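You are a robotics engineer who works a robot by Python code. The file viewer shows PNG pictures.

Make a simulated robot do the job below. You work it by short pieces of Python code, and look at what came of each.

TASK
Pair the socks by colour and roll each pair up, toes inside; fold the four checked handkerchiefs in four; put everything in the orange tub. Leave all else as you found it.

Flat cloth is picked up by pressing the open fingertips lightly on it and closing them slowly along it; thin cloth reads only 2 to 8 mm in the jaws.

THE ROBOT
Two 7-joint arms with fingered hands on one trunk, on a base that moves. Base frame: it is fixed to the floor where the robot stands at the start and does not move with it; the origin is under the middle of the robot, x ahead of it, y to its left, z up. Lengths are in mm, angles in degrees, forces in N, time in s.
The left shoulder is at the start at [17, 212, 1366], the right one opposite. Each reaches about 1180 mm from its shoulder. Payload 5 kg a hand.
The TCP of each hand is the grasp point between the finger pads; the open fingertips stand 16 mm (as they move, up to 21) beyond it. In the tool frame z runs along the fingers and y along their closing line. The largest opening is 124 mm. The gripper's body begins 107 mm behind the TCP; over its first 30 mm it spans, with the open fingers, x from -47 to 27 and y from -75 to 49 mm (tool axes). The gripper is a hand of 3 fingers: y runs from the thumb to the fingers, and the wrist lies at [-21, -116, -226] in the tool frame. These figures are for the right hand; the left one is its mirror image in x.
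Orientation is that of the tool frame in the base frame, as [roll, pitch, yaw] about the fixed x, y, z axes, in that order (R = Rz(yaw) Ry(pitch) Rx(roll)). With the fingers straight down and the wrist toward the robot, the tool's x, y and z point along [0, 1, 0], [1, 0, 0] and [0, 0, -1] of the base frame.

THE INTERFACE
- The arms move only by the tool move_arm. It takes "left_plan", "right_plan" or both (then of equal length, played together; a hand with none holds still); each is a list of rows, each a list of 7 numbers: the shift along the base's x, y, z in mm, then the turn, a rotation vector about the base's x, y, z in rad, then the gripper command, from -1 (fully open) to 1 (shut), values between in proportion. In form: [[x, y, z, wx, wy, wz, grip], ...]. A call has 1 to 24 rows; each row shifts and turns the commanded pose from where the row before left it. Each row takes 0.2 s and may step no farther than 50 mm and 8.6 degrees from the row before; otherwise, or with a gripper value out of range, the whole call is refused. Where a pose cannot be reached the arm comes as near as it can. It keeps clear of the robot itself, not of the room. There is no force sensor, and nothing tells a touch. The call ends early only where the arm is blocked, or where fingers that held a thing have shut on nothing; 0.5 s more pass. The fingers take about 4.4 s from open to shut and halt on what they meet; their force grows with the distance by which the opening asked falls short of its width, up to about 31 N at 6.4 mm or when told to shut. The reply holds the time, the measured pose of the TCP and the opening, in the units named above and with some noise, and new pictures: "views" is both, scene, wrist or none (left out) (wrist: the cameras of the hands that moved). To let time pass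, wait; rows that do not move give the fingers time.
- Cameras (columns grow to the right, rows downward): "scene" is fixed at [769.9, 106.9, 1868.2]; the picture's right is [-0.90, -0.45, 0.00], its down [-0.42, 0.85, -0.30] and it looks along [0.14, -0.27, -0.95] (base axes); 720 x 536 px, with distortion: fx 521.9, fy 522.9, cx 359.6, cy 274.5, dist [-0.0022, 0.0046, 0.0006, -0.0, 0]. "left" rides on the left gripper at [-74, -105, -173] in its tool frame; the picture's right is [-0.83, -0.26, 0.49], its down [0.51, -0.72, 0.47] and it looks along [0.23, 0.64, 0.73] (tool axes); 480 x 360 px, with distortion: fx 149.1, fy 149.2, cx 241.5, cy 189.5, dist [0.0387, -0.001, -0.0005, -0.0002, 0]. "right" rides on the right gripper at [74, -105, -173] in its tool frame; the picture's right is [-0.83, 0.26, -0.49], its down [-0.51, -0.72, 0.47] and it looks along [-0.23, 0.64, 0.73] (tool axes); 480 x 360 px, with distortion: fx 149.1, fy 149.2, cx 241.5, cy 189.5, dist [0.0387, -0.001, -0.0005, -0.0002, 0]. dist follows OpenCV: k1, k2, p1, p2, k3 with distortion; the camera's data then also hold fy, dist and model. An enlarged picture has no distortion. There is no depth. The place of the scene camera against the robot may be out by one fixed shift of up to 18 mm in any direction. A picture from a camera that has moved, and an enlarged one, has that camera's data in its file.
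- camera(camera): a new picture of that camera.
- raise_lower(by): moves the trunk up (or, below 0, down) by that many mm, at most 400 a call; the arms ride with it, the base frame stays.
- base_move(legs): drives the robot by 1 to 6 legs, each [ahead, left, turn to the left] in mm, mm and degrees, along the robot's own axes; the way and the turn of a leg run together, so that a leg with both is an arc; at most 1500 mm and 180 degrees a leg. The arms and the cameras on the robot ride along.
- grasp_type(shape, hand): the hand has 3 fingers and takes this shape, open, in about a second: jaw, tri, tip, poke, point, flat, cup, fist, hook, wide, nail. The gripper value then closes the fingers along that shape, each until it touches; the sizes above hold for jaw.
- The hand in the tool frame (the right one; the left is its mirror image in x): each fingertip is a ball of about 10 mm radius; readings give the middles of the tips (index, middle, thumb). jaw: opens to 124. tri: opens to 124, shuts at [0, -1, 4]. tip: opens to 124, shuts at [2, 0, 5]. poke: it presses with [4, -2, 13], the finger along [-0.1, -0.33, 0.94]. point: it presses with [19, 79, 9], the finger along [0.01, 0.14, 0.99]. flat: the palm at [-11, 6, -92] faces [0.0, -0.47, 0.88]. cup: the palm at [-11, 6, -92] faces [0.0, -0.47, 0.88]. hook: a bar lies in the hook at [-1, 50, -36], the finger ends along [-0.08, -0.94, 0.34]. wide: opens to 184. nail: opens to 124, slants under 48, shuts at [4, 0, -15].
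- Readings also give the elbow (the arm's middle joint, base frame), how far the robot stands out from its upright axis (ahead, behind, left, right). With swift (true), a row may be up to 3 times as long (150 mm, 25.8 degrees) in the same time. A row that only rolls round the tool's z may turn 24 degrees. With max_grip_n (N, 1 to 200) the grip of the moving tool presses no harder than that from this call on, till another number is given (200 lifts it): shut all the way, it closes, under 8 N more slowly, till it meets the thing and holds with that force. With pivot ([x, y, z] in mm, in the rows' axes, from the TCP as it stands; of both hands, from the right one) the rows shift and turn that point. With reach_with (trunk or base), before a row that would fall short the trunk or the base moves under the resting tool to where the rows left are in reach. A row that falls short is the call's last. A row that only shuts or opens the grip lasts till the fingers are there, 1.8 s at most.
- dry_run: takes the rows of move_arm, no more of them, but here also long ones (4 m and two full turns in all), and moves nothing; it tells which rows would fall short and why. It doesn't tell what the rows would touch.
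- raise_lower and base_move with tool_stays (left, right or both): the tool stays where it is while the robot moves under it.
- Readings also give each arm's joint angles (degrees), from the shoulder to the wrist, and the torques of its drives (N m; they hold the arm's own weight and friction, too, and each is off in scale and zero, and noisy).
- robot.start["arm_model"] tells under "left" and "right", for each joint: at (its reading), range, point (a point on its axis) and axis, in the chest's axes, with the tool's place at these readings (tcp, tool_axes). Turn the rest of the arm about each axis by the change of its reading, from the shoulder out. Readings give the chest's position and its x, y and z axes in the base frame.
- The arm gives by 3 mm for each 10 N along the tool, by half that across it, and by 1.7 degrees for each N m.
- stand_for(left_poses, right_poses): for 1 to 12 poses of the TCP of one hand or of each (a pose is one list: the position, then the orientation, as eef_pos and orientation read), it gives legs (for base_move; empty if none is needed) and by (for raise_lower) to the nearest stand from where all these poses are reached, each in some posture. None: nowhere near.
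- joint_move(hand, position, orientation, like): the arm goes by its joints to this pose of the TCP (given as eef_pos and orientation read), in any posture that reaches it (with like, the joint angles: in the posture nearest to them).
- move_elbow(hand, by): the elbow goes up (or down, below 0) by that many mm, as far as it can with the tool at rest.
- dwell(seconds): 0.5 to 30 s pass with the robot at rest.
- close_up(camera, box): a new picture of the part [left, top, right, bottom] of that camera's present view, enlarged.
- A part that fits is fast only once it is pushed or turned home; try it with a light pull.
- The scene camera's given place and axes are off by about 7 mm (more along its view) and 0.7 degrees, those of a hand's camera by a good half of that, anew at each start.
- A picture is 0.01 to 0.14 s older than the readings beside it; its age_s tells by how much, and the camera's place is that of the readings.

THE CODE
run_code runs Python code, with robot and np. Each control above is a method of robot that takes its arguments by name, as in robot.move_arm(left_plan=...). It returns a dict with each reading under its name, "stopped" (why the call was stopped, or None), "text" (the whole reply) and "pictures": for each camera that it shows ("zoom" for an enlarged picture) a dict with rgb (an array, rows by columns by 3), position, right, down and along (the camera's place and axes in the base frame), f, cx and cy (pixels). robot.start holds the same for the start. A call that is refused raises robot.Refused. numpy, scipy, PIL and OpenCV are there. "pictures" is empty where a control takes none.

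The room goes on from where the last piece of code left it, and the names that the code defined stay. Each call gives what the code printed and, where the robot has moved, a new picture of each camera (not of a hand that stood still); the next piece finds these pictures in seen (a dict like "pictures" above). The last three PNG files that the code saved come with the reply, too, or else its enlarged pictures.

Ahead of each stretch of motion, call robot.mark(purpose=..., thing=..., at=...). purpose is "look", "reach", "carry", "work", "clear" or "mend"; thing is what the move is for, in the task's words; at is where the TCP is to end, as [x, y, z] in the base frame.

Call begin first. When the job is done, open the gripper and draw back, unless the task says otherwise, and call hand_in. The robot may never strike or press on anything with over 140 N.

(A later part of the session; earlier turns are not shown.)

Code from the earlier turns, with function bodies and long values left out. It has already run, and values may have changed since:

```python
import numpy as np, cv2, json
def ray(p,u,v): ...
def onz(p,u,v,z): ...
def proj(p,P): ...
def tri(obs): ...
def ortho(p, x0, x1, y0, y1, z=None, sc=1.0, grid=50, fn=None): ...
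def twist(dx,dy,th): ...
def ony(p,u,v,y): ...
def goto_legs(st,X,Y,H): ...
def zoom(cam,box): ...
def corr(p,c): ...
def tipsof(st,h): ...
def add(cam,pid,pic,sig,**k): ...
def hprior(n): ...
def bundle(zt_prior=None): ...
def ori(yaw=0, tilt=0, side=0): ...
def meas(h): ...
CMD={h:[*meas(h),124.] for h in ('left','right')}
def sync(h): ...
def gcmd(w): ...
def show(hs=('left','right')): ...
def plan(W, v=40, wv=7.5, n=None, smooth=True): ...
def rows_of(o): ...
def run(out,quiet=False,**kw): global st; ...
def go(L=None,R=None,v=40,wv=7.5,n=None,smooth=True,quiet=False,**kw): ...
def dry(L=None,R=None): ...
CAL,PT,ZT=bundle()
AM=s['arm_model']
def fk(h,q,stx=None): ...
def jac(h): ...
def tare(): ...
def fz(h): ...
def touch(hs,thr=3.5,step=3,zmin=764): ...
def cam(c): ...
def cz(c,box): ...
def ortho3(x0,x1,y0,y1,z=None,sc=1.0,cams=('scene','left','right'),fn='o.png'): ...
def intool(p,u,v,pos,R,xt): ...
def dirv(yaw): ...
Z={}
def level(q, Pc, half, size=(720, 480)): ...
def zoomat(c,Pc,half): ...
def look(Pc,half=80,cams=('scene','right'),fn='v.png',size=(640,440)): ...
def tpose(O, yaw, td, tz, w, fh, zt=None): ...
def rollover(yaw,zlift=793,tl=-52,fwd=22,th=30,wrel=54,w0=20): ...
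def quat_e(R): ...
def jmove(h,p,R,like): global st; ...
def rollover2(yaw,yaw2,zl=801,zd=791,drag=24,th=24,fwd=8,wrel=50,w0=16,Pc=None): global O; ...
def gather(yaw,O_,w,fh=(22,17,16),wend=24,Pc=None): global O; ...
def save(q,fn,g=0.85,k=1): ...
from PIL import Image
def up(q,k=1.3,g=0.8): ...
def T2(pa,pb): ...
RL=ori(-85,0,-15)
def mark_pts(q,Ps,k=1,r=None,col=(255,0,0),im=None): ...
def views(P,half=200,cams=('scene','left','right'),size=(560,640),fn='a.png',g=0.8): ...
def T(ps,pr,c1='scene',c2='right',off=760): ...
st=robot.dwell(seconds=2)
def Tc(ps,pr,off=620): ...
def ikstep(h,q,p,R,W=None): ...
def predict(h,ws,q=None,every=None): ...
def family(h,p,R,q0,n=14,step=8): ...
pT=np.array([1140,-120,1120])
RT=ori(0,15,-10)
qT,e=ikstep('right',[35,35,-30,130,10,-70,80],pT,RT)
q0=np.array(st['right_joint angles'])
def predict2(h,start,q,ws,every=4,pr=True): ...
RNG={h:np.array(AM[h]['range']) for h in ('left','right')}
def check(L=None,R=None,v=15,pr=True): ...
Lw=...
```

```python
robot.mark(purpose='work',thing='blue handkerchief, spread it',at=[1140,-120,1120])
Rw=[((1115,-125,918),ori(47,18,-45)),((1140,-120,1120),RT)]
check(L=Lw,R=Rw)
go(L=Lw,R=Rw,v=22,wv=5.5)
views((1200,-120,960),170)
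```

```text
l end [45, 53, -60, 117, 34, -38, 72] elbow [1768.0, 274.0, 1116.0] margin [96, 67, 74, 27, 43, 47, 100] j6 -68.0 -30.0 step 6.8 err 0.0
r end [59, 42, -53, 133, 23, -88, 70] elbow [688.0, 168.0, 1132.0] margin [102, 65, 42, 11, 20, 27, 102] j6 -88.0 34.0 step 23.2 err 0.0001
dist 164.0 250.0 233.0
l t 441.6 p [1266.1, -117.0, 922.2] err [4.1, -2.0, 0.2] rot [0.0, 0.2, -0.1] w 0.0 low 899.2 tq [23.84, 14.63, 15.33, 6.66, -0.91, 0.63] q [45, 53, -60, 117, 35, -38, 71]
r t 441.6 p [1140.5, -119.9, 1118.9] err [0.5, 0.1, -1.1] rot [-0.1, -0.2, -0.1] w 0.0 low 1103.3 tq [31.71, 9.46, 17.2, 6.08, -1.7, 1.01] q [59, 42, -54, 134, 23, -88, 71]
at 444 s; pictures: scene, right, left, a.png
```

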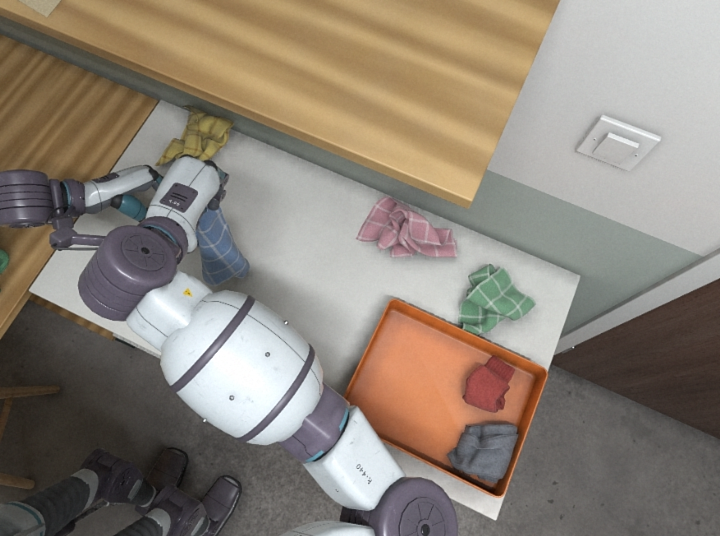

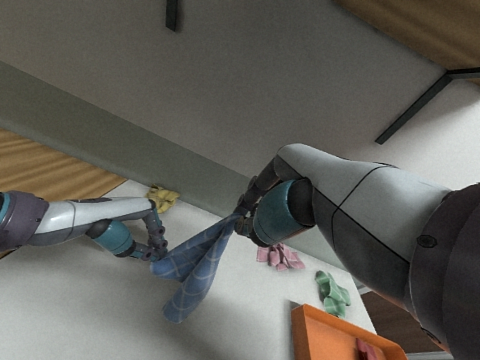

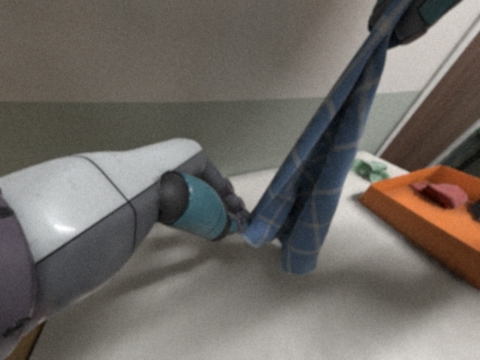

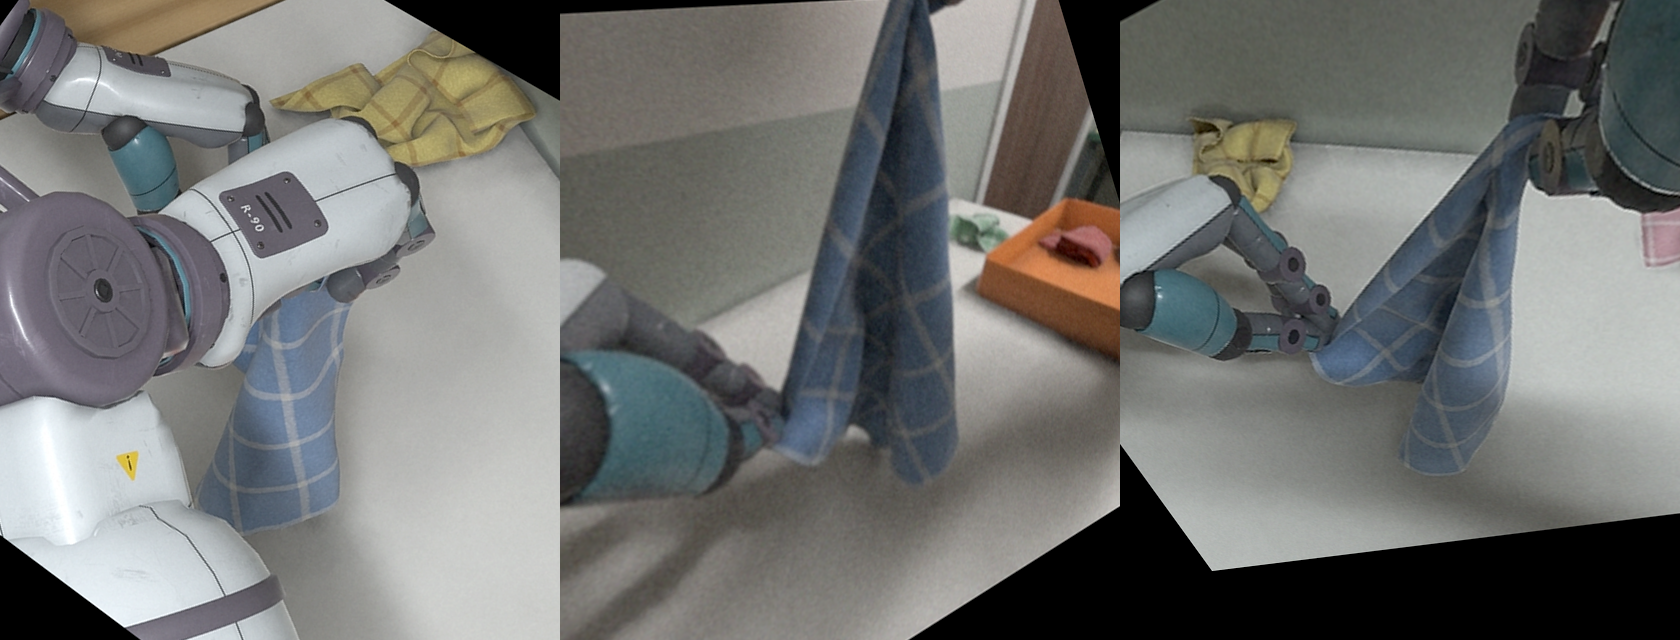

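```python
robot.mark(purpose='reach',thing='blue handkerchief, its corner with the left hand',at=[1185,-130,880])
go(L=[((1265,-118,915),None,46)],n=[8])
st=robot.dwell(seconds=3)
views((1170,-120,900),120)
```

```text
l t 446.2 p [1268.5, -119.7, 913.2] err [3.5, -1.7, -1.8] rot [-0.0, -0.2, -0.3] w 32.6 low 892.3 tq [26.94, 14.18, 17.95, 8.04, -0.72, 1.45] q [45, 53, -60, 116, 35, -37, 71]
at 450 s; pictures: scene, left, a.png
```

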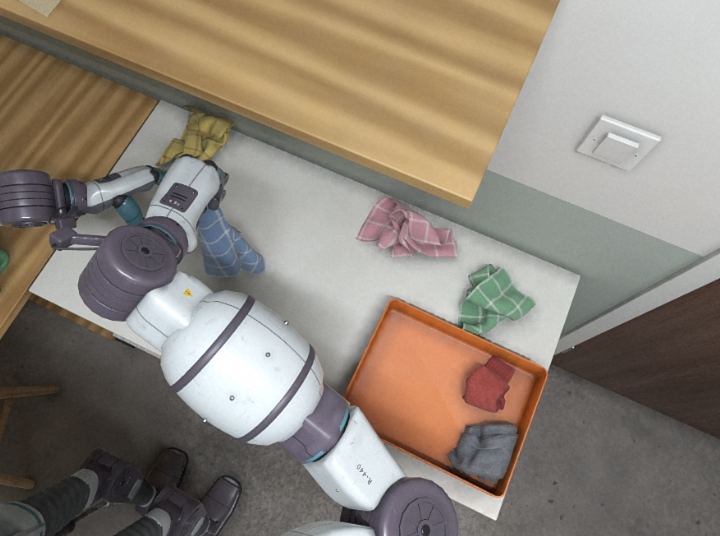

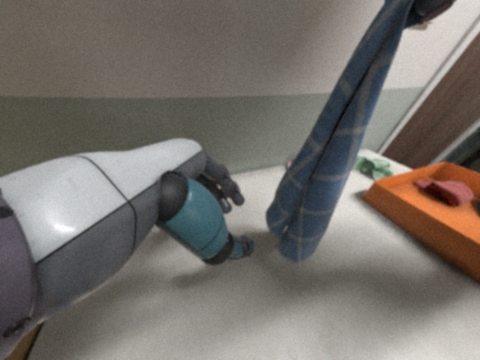

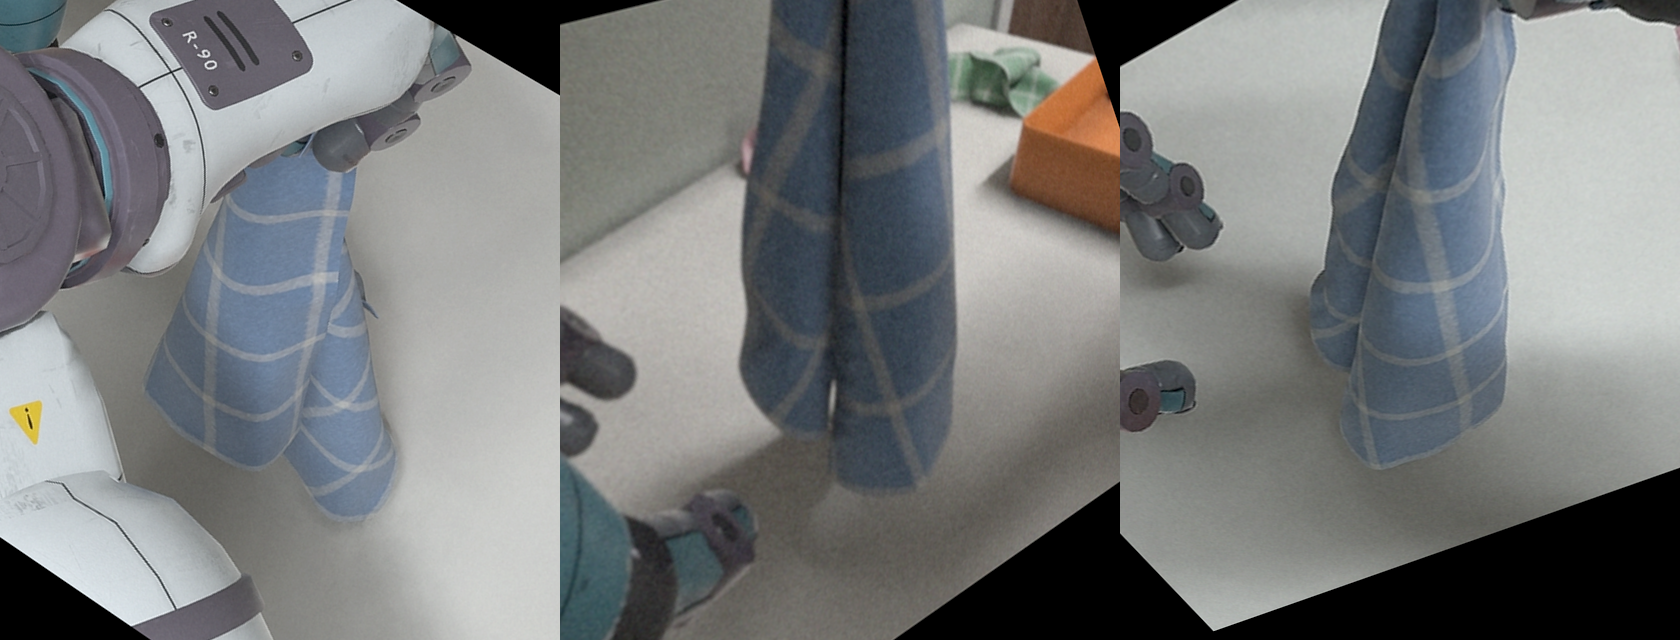

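```python
views((1135,-125,880),80,cams=('scene',),size=(900,1000),fn='a.png',g=0.75)
views((1140,-120,1020),110,cams=('left','right'),size=(700,900),fn='b.png',g=0.6)
```

```text
at 450 s; pictures: a.png, b.png
```

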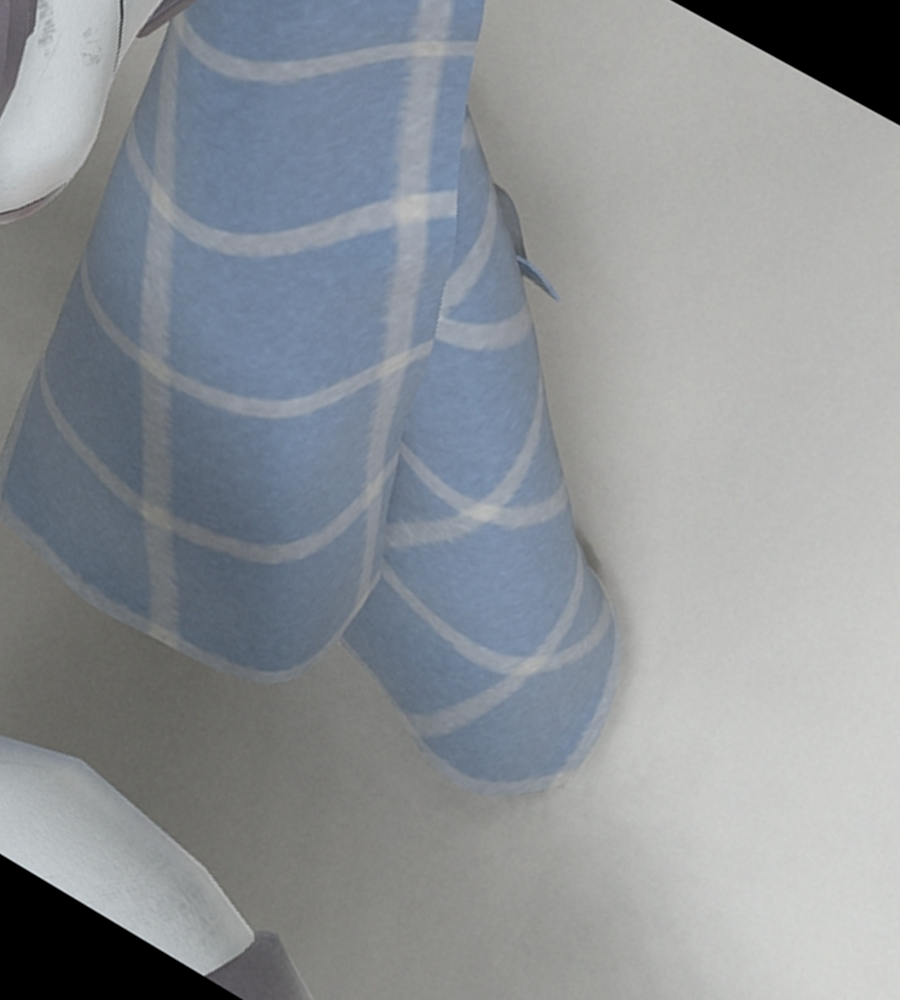

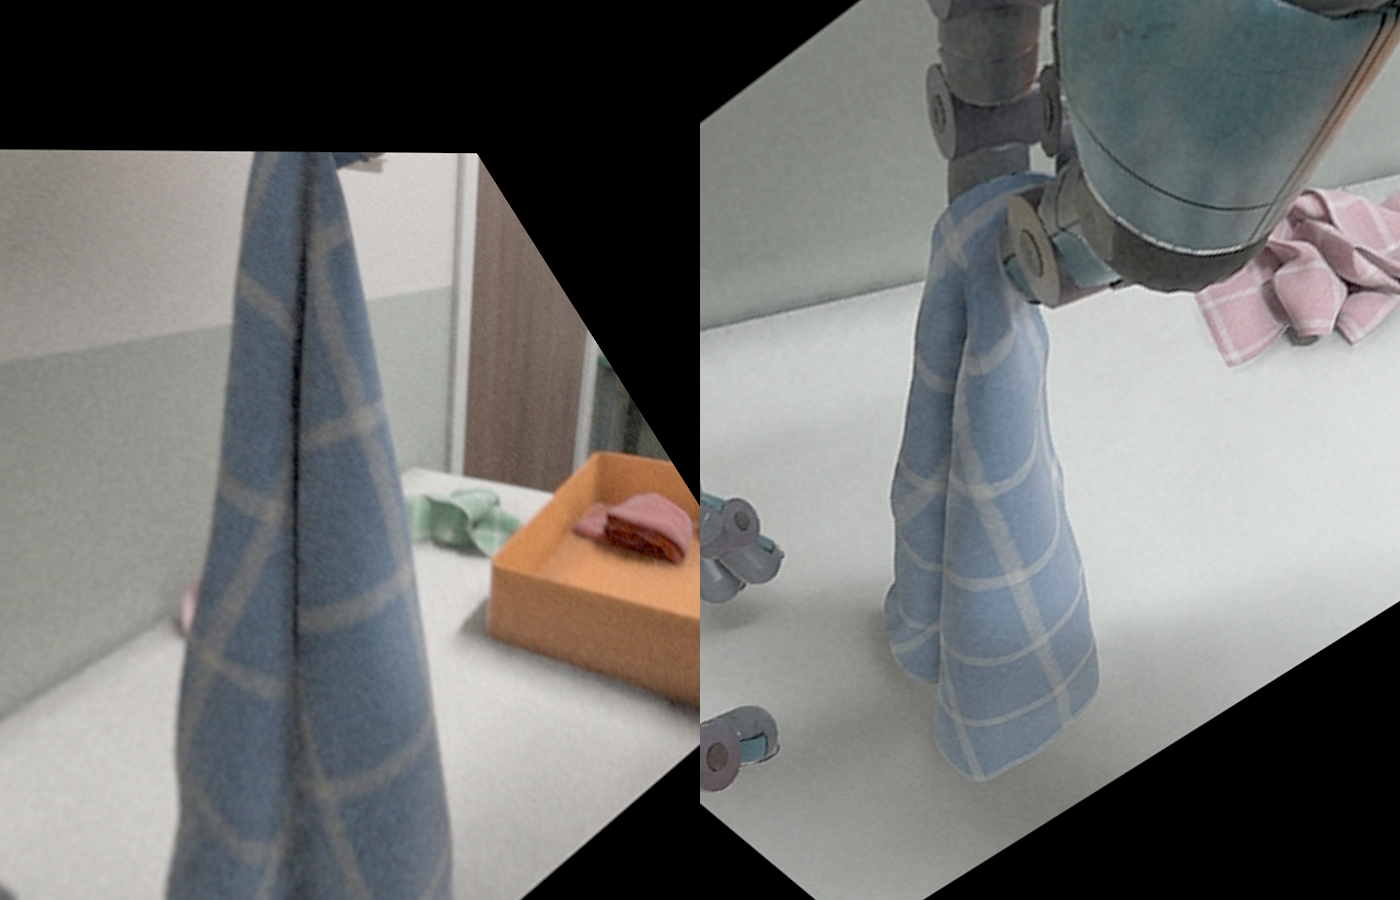

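```python
print(onz(Z['scene'],560,300,870).round())
Rw=[((1150,-110,1140),ori(105,20,0))]
Lw=[((1275,-150,905),ori(-50,0,22),46)]
check(L=Lw,R=Rw)
go(L=Lw,R=Rw,wv=6.5)
st=robot.dwell(seconds=2)
views((1170,-110,900),110)
```

```text
[1162. -165.  870.]
l end [69, 46, -77, 95, 94, -46, -7] elbow [1730.0, 161.0, 1184.0] margin [101, 69, 70, 28, 70, 69, 101] j6 -46.0 -32.0 step 3.6 err 0.0
r end [70, 43, -54, 100, 117, -74, -57] elbow [682.0, 132.0, 1197.0] margin [100, 65, 90, 11, 47, 27, 102] j6 -88.0 -46.0 step 7.1 err 0.0
dist 240.0 269.0 269.0
l t 454.1 p [1278.3, -151.7, 903.7] err [3.3, -1.7, -1.3] rot [0.1, -0.1, -0.1] w 45.7 low 883.4 tq [37.73, 9.25, 18.74, 5.67, 0.55, 1.01] q [69, 47, -78, 95, 95, -46, -8]
r t 454.1 p [1149.0, -110.8, 1138.1] err [-1.0, -0.8, -1.9] rot [0.0, -0.1, -0.0] w 0.0 low 1123.7 tq [37.05, 7.97, 18.05, 5.15, 1.47, 1.01] q [70, 42, -54, 100, 117, -74, -57]
at 456 s; pictures: scene, right, left, a.png
```

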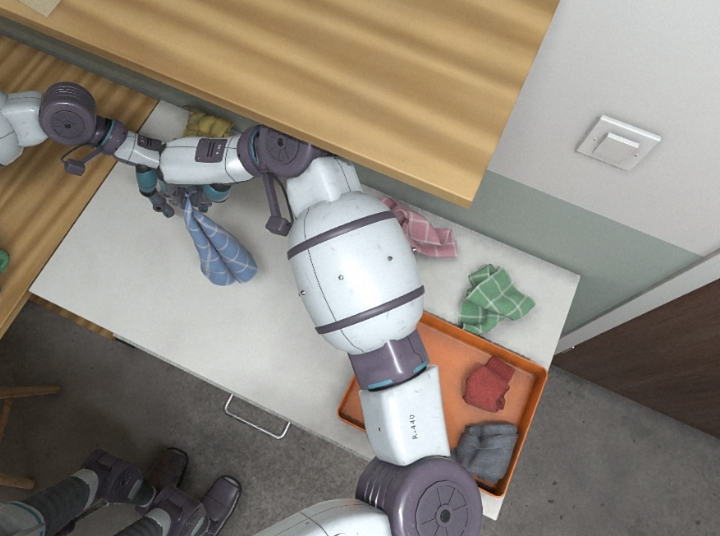

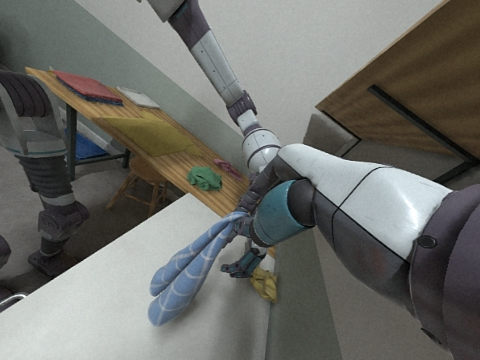

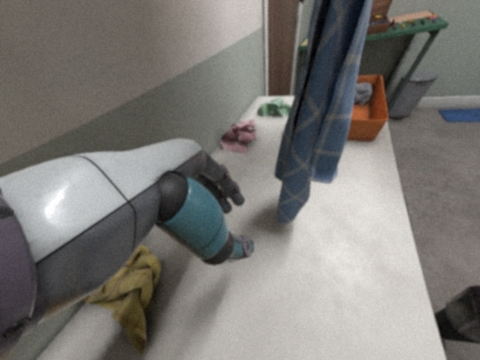

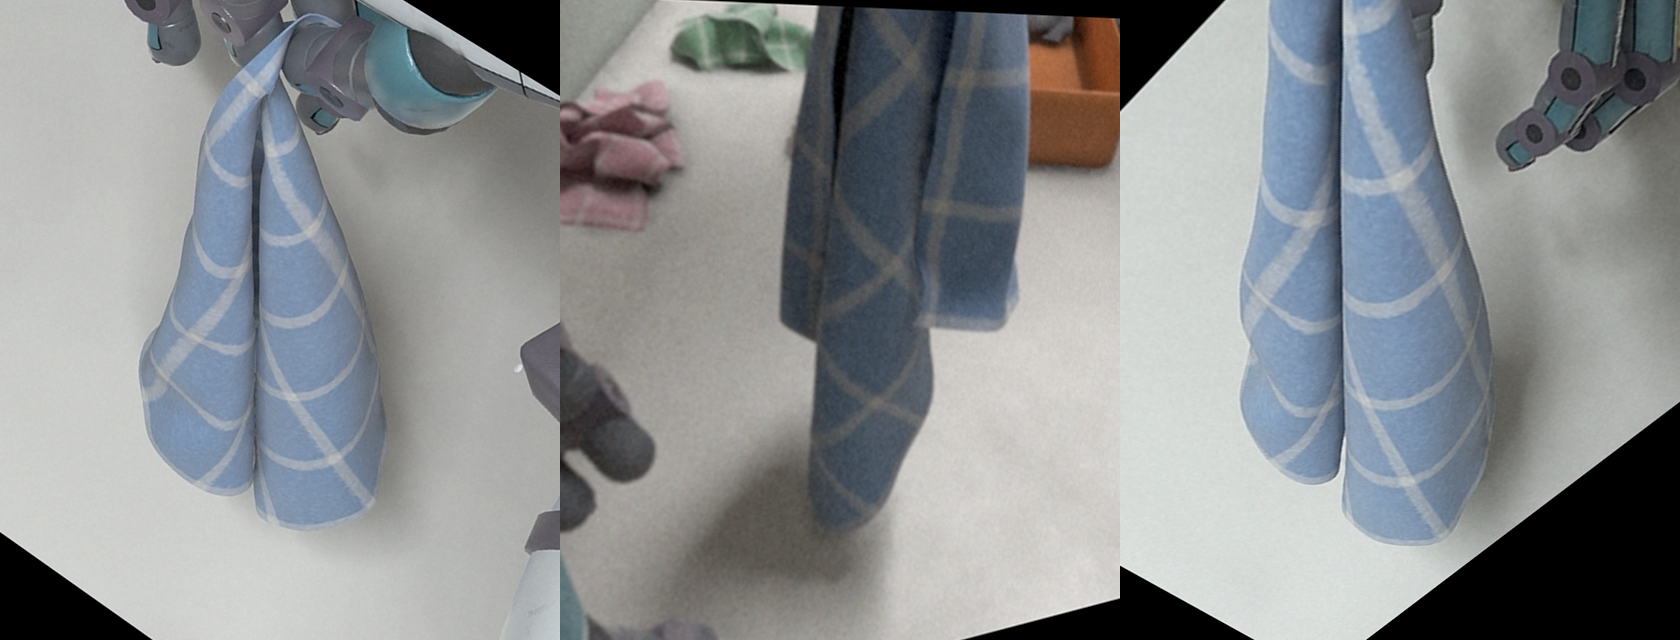

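```python
def rawlevel(c,P,half,size):
    P=np.array(P,float); sv=CAL[c].copy(); CAL[c]=CAL[c]*0
    try: q=level(zoomat(c,P,half*1.6),P,half,size)
    finally: CAL[c]=sv
    return q
for z in (865,875,885): print(onz(Z['left'],358,320,z).round(),onz(Z['left'],445,330,z).round())
L1=rawlevel('left',(1175,-85,900),70,(800,900)); 
Image.fromarray(up(L1,1,0.6)).save('a.png'); print(L1['position'])
```

```text
[1131.  -79.  865.] [1131.  -40.  865.]
[1141.  -79.  875.] [1141.  -41.  875.]
[1151.  -80.  885.] [1151.  -43.  885.]
[1356.5  -82.  1092. ]
at 456 s; pictures: a.png
```

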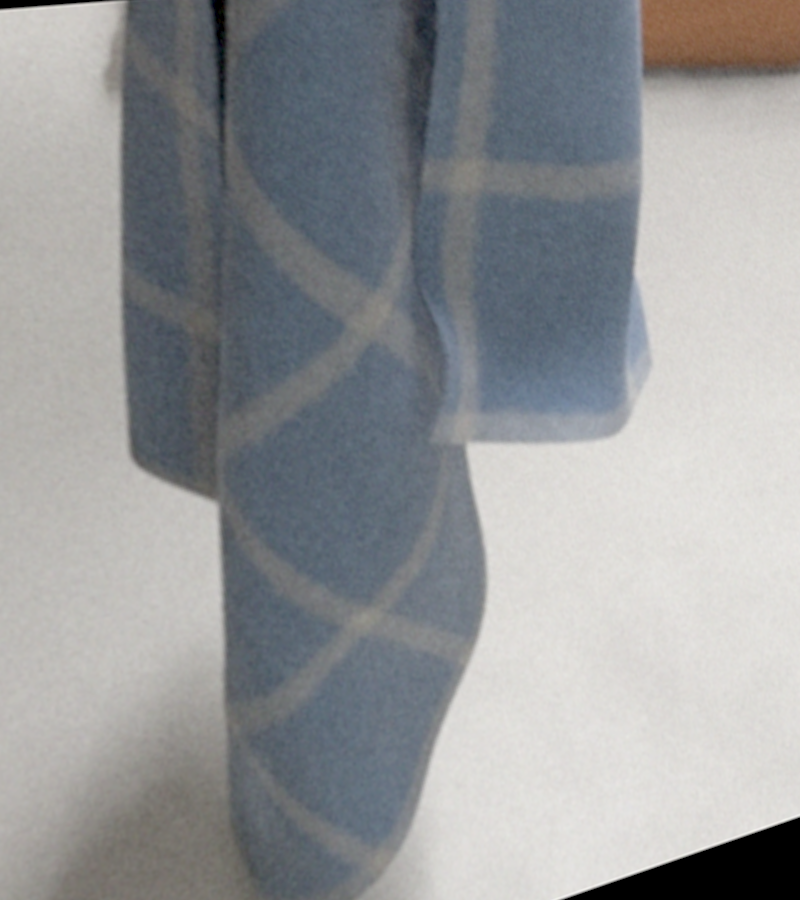

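```python
robot.mark(purpose='work',thing='blue handkerchief, let it fall open',at=[1215,-95,1065])
Rw=[((1040,-165,1135),ori(60,18,0)),((1130,-130,1100),ori(48,15,0)),((1215,-95,1062),ori(45,15,-5))]
Lw=[((1300,-120,890),ori(-20,0,30),46),((1325,-80,875),ori(0,0,36)),((1335,-65,870),ori(8,0,38))]
check(L=Lw,R=Rw)
go(L=Lw,R=Rw,v=20,wv=6)
st=robot.dwell(seconds=1)
views((1170,-110,870),140)
```

```text
l end [33, 60, -57, 121, 19, -36, 93] elbow [1807.0, 347.0, 1129.0] margin [99, 70, 67, 23, 69, 70, 79] j6 -45.0 -30.0 step 5.8 err 0.0001
r end [62, 45, -62, 125, 48, -55, 31] elbow [669.0, 169.0, 1157.0] margin [100, 66, 85, 19, 47, 41, 115] j6 -74.0 -47.0 step 6.2 err 0.0
dist 228.0 360.0 228.0
l t 460.6 p [1339.0, -66.6, 868.7] err [4.0, -1.6, -1.3] rot [0.1, -0.3, -0.1] w 45.7 low 845.4 tq [21.24, 18.11, 15.38, 8.54, -1.09, 1.3] q [34, 60, -58, 120, 20, -36, 93]
r t 460.6 p [1213.8, -95.6, 1061.3] err [-1.2, -0.6, -0.7] rot [-0.4, 0.1, -0.1] w 0.0 low 1046.8 tq [30.08, 9.12, 16.31, 6.29, -0.12, 1.78] q [62, 45, -62, 125, 47, -55, 31]
at 464 s; pictures: scene, right, left, a.png
```

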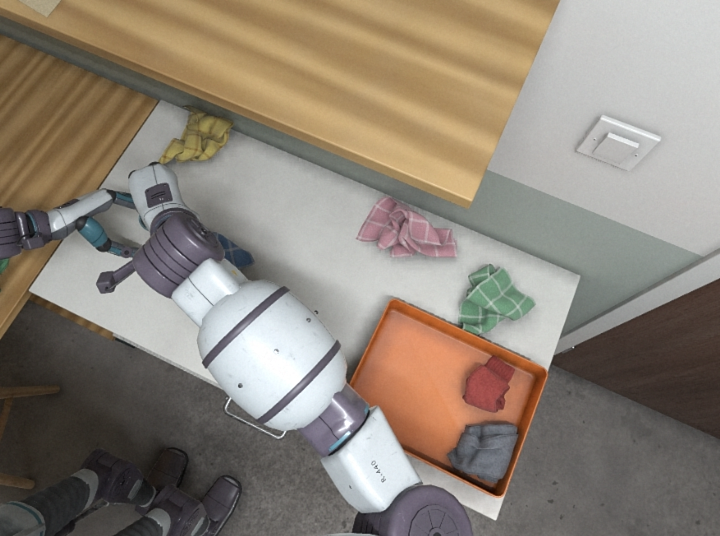

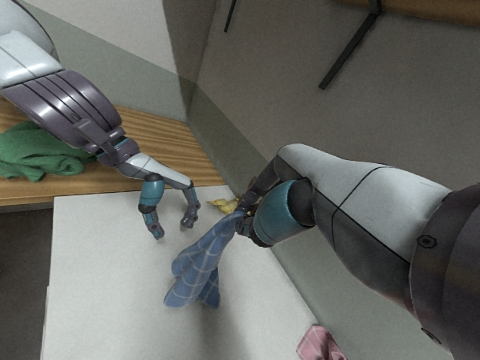

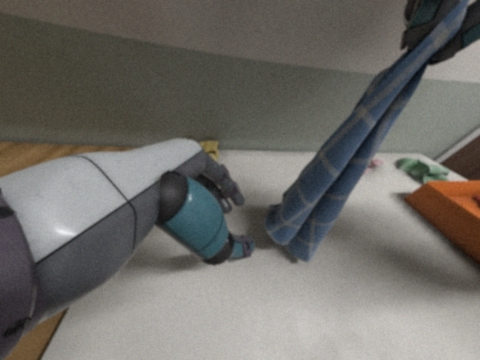

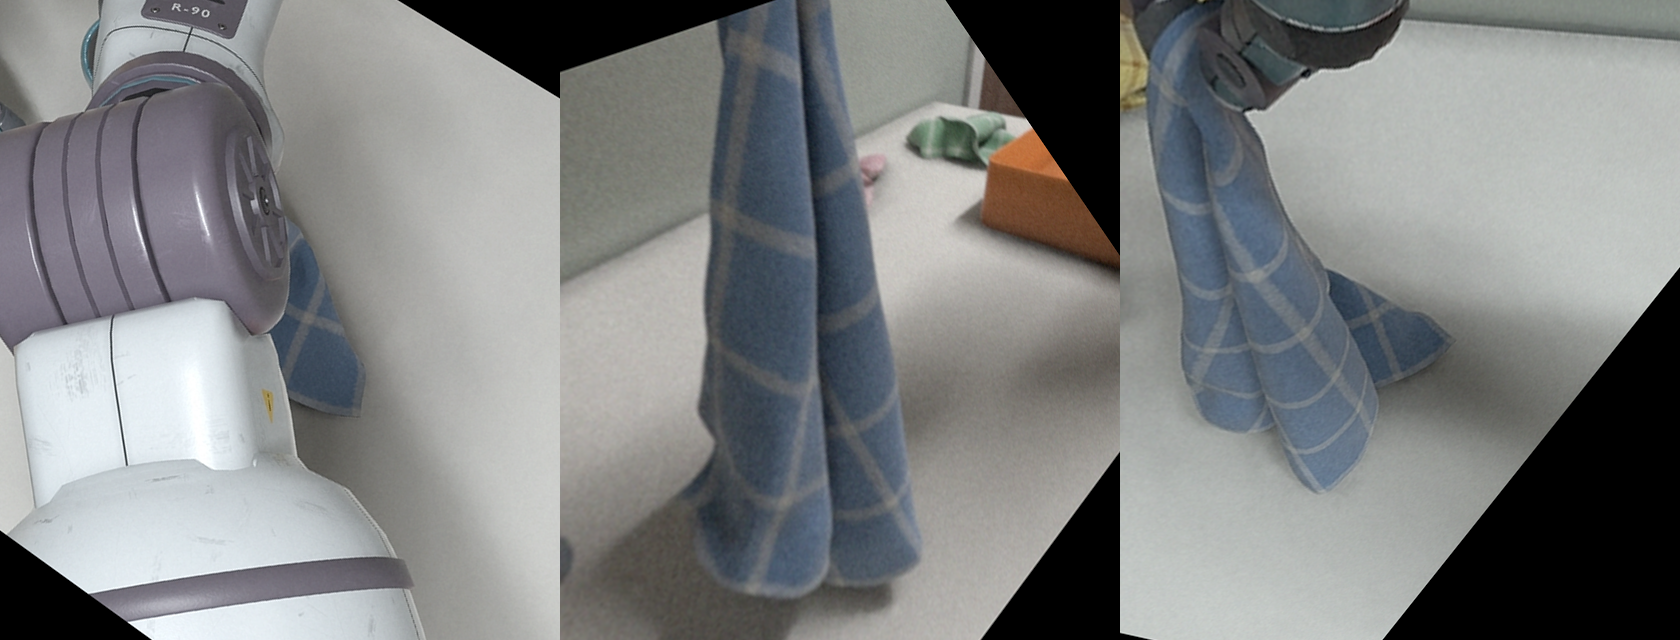

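```python
L2=rawlevel('left',(1215,-125,860),75,(800,900)); R2=rawlevel('right',(1200,-110,850),90,(800,900))
Image.fromarray(np.hstack([up(L2,1,0.6),up(R2,1,0.7)])).save('a.png'); print(L2['position'],R2['position'])
```

```text
[1372.    43.1 1050.4] [1150.1   50.1 1205.2]
at 464 s; pictures: a.png
```

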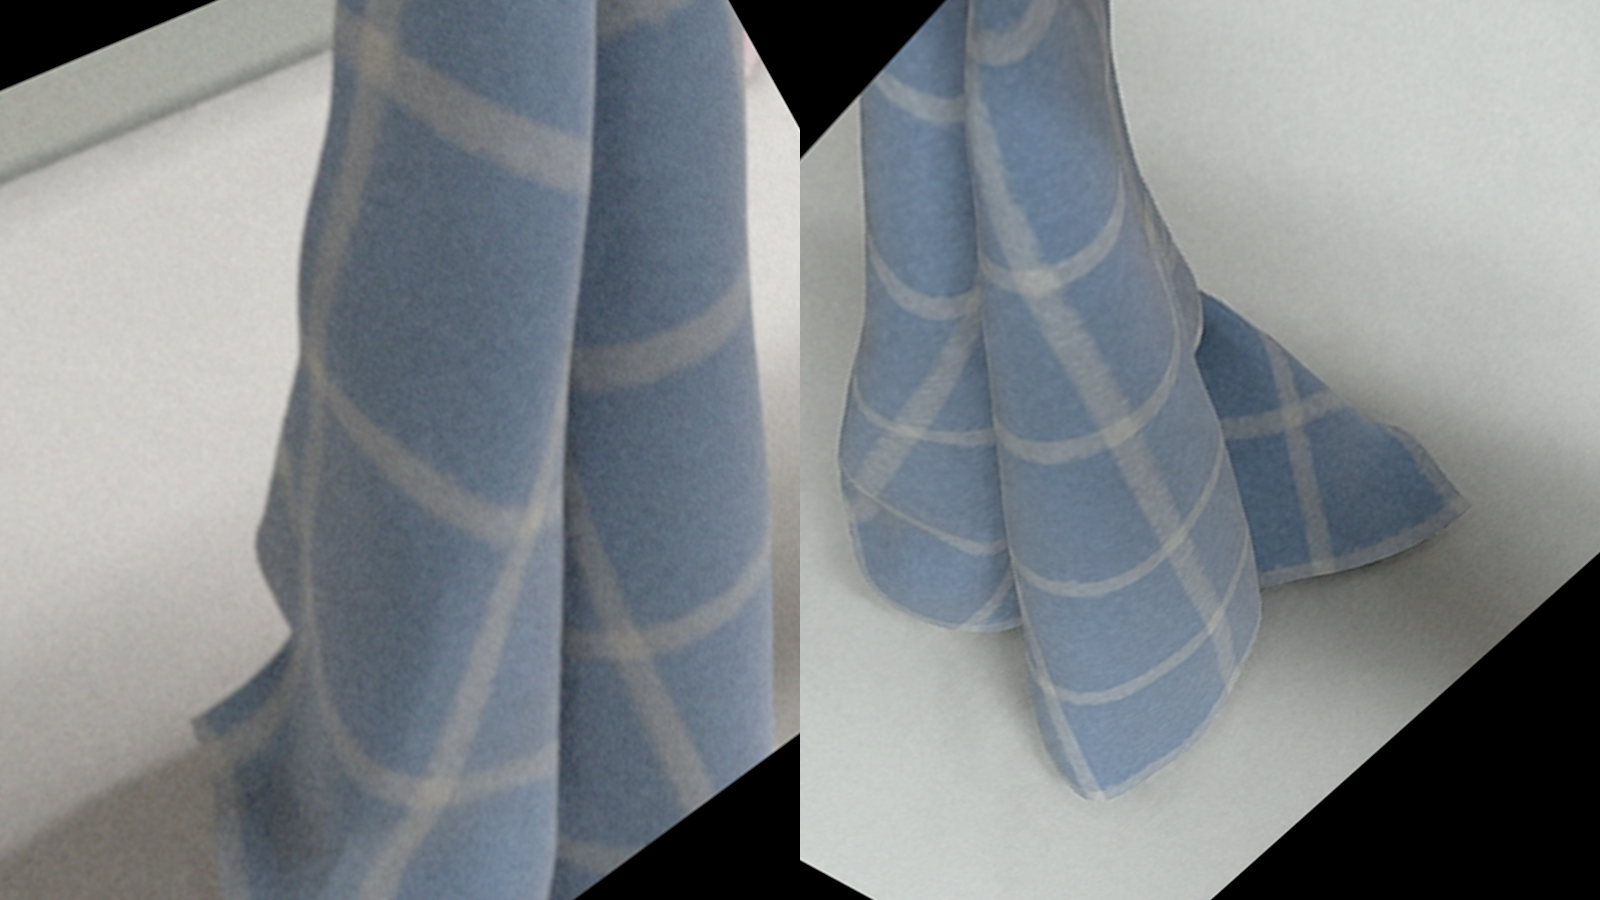

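```python
for z in (795,805,815): print(onz(L2,192,720,z).round())
robot.mark(purpose='reach',thing='blue handkerchief, its corner with the left hand',at=[1215,-160,820])
Lw=[((1335,-150,865),ori(-45,0,28),40),((1290,-222,855),ori(-100,0,20),40)]
check(L=Lw)
go(L=Lw,v=25)
L3=rawlevel('left',(1210,-150,830),75,(900,900))
Image.fromarray(up(L3,1,0.6)).save('a.png'); print(L3['position'])
```

```text
[1253. -147.  795.]
[1258. -140.  805.]
[1263. -133.  815.]
l end [77, 23, -83, 51, 116, -82, -73] elbow [1562.0, 49.0, 1187.0] margin [93, 46, 57, 23, 47, 33, 79] j6 -82.0 -21.0 step 11.6 err 0.0001
l t 467.4 p [1292.8, -222.7, 853.1] err [2.8, -0.7, -1.9] rot [0.1, -0.1, -0.2] w 40.3 low 833.4 tq [47.1, 3.63, 14.25, 2.94, 1.04, -0.54] q [76, 23, -82, 51, 115, -82, -73]
[1397.1 -231.7 1042.1]
at 468 s; pictures: scene, left, a.png
```

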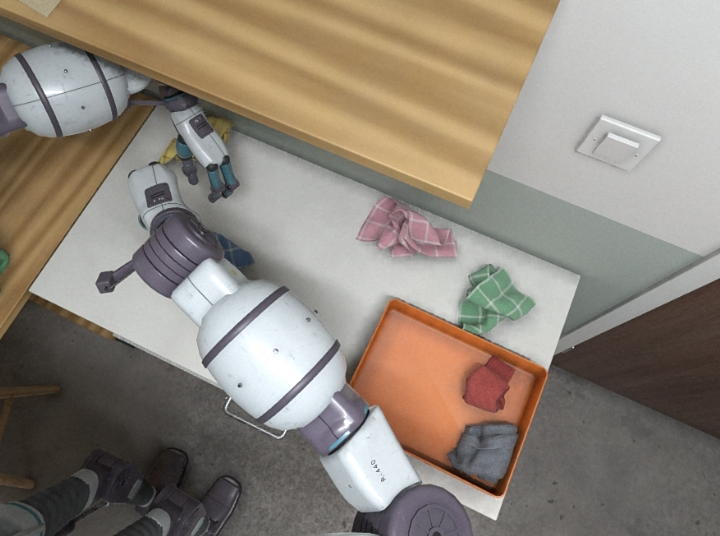

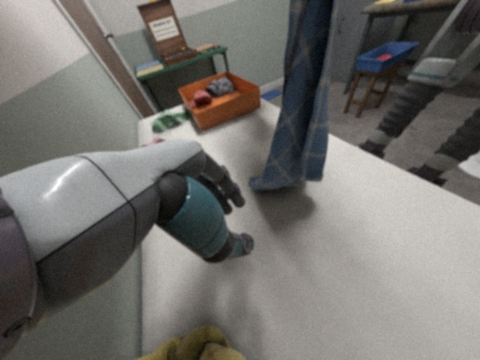

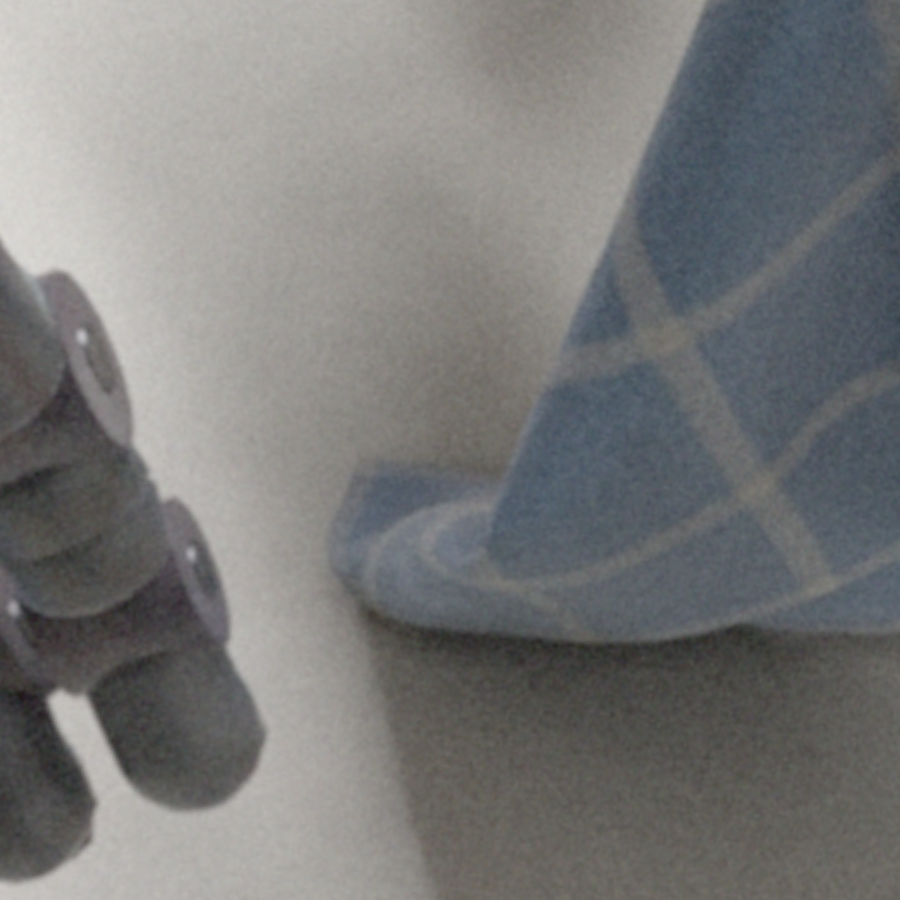

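```python
L3=rawlevel('left',(1245,-110,840),85,(1000,1000))
im=up(L3,1,0.6)
o_,d_=ray(L2,192,720)
for z in range(780,860,10):
    P=o_+d_*(z-o_[2])/d_[2]; u,v=proj(L3,P)[0]; cv2.circle(im,(int(u),int(v)),2,(255,0,0),-1); cv2.putText(im,str(z),(int(u)+5,int(v)),0,0.35,(255,0,0))
Image.fromarray(im).save('a.png')
```

```text
at 468 s; pictures: a.png
```

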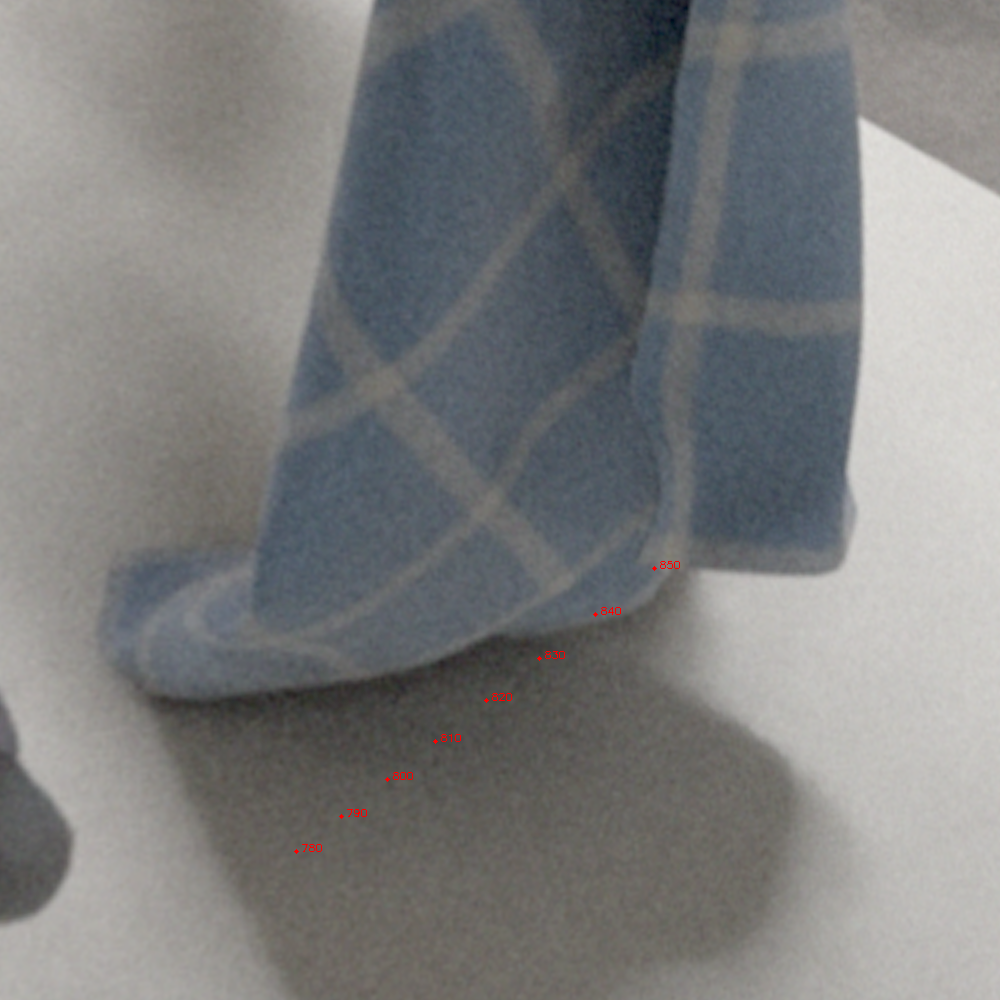

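```python
for n_,p2,p3 in [('B',(192,720),(640,562)),('x0',(218,765),(680,555)),('x1',(305,690),(688,305)),('x1b',(315,378),(688,305)),('x2',(315,378),(735,42)),('x2b',(375,68),(735,42)),('bulge',(258,545),(632,380)),('in1',(430,797),(860,312)),('in1b',(518,530),(860,312))]:
    print(n_,tri([(L2,*p2),(L3,*p3)]))
R3=rawlevel('right',(1240,-100,850),90,(800,900)); 
Image.fromarray(np.hstack([up(R2,1,0.7),up(R3,1,0.7)])).save('a.png')
```

```text
B (array([1277.6, -107.2,  849.6]), [np.float64(1.1), np.float64(1.1)])
x0 (array([1278.7,  -99.2,  846.4]), [np.float64(1.2), np.float64(1.2)])
x1 (array([1267. ,  -84.5,  876. ]), [np.float64(7.6), np.float64(7.6)])
x1b (array([1264.7,  -99.7,  903.7]), [np.float64(12.2), np.float64(12.2)])
x2 (array([1265.7,  -85.9,  926.3]), [np.float64(1.6), np.float64(1.6)])
x2b (array([1260.8,  -93. ,  947.3]), [np.float64(17.6), np.float64(17.6)])
bulge (array([1266.4, -103.6,  880.9]), [np.float64(1.9), np.float64(1.9)])
in1 (array([1272.3,  -57. ,  871. ]), [np.float64(0.6), np.float64(0.6)])
in1b (array([1263.7,  -64.9,  890.9]), [np.float64(18.1), np.float64(18.1)])
at 468 s; pictures: a.png
```

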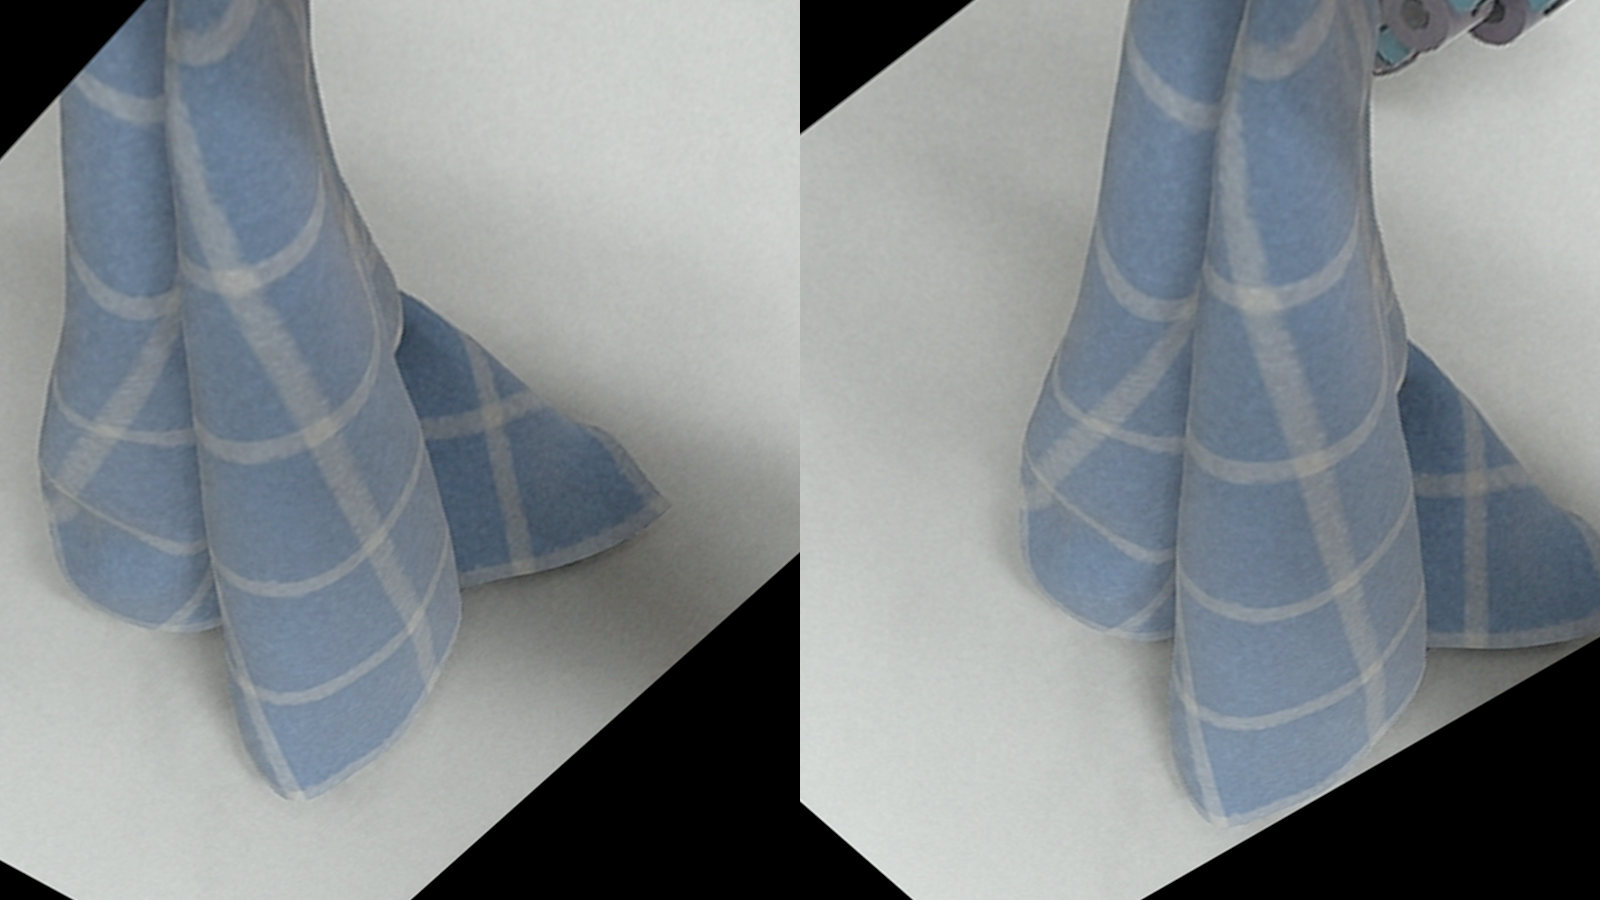

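```python
RG=ori(-88,15,40)
Lw=[((1272,-150,885),RG,30),((1268,-122,878),RG,30)]
check(L=Lw)
go(L=Lw,v=[22,12])
L4=rawlevel('left',(1270,-105,865),55,(900,800))
im=mark_pts(L4,[(1277.6,-107.2,849.6),(1266.4,-103.6,880.9),(1272.3,-57,871)],1); im=mark_pts(L4,tipsof(st,'left'),1,9,(0,255,0),im)
R4=rawlevel('right',(1265,-110,865),70,(700,800))
Image.fromarray(np.hstack([im,up(R4,1)])).save('a.png'); print(tipsof(st,'left').round())
```

```text
l end [68, 30, -76, 61, 131, -85, -62] elbow [1616.0, 99.0, 1138.0] margin [94, 46, 65, 50, 33, 27, 99] j6 -88.0 -82.0 step 3.5 err 0.0001
l t 470.0 p [1271.5, -123.0, 876.7] err [3.5, -1.0, -1.3] rot [-0.2, -0.0, 0.1] w 32.0 low 857.3 tq [40.24, 4.89, 16.08, 4.62, 1.72, -0.71] q [67, 30, -76, 61, 131, -85, -62]
[[1247. -115.  884.]
 [1244. -133.  869.]
 [1296. -120.  867.]]
at 471 s; pictures: scene, left, a.png
```

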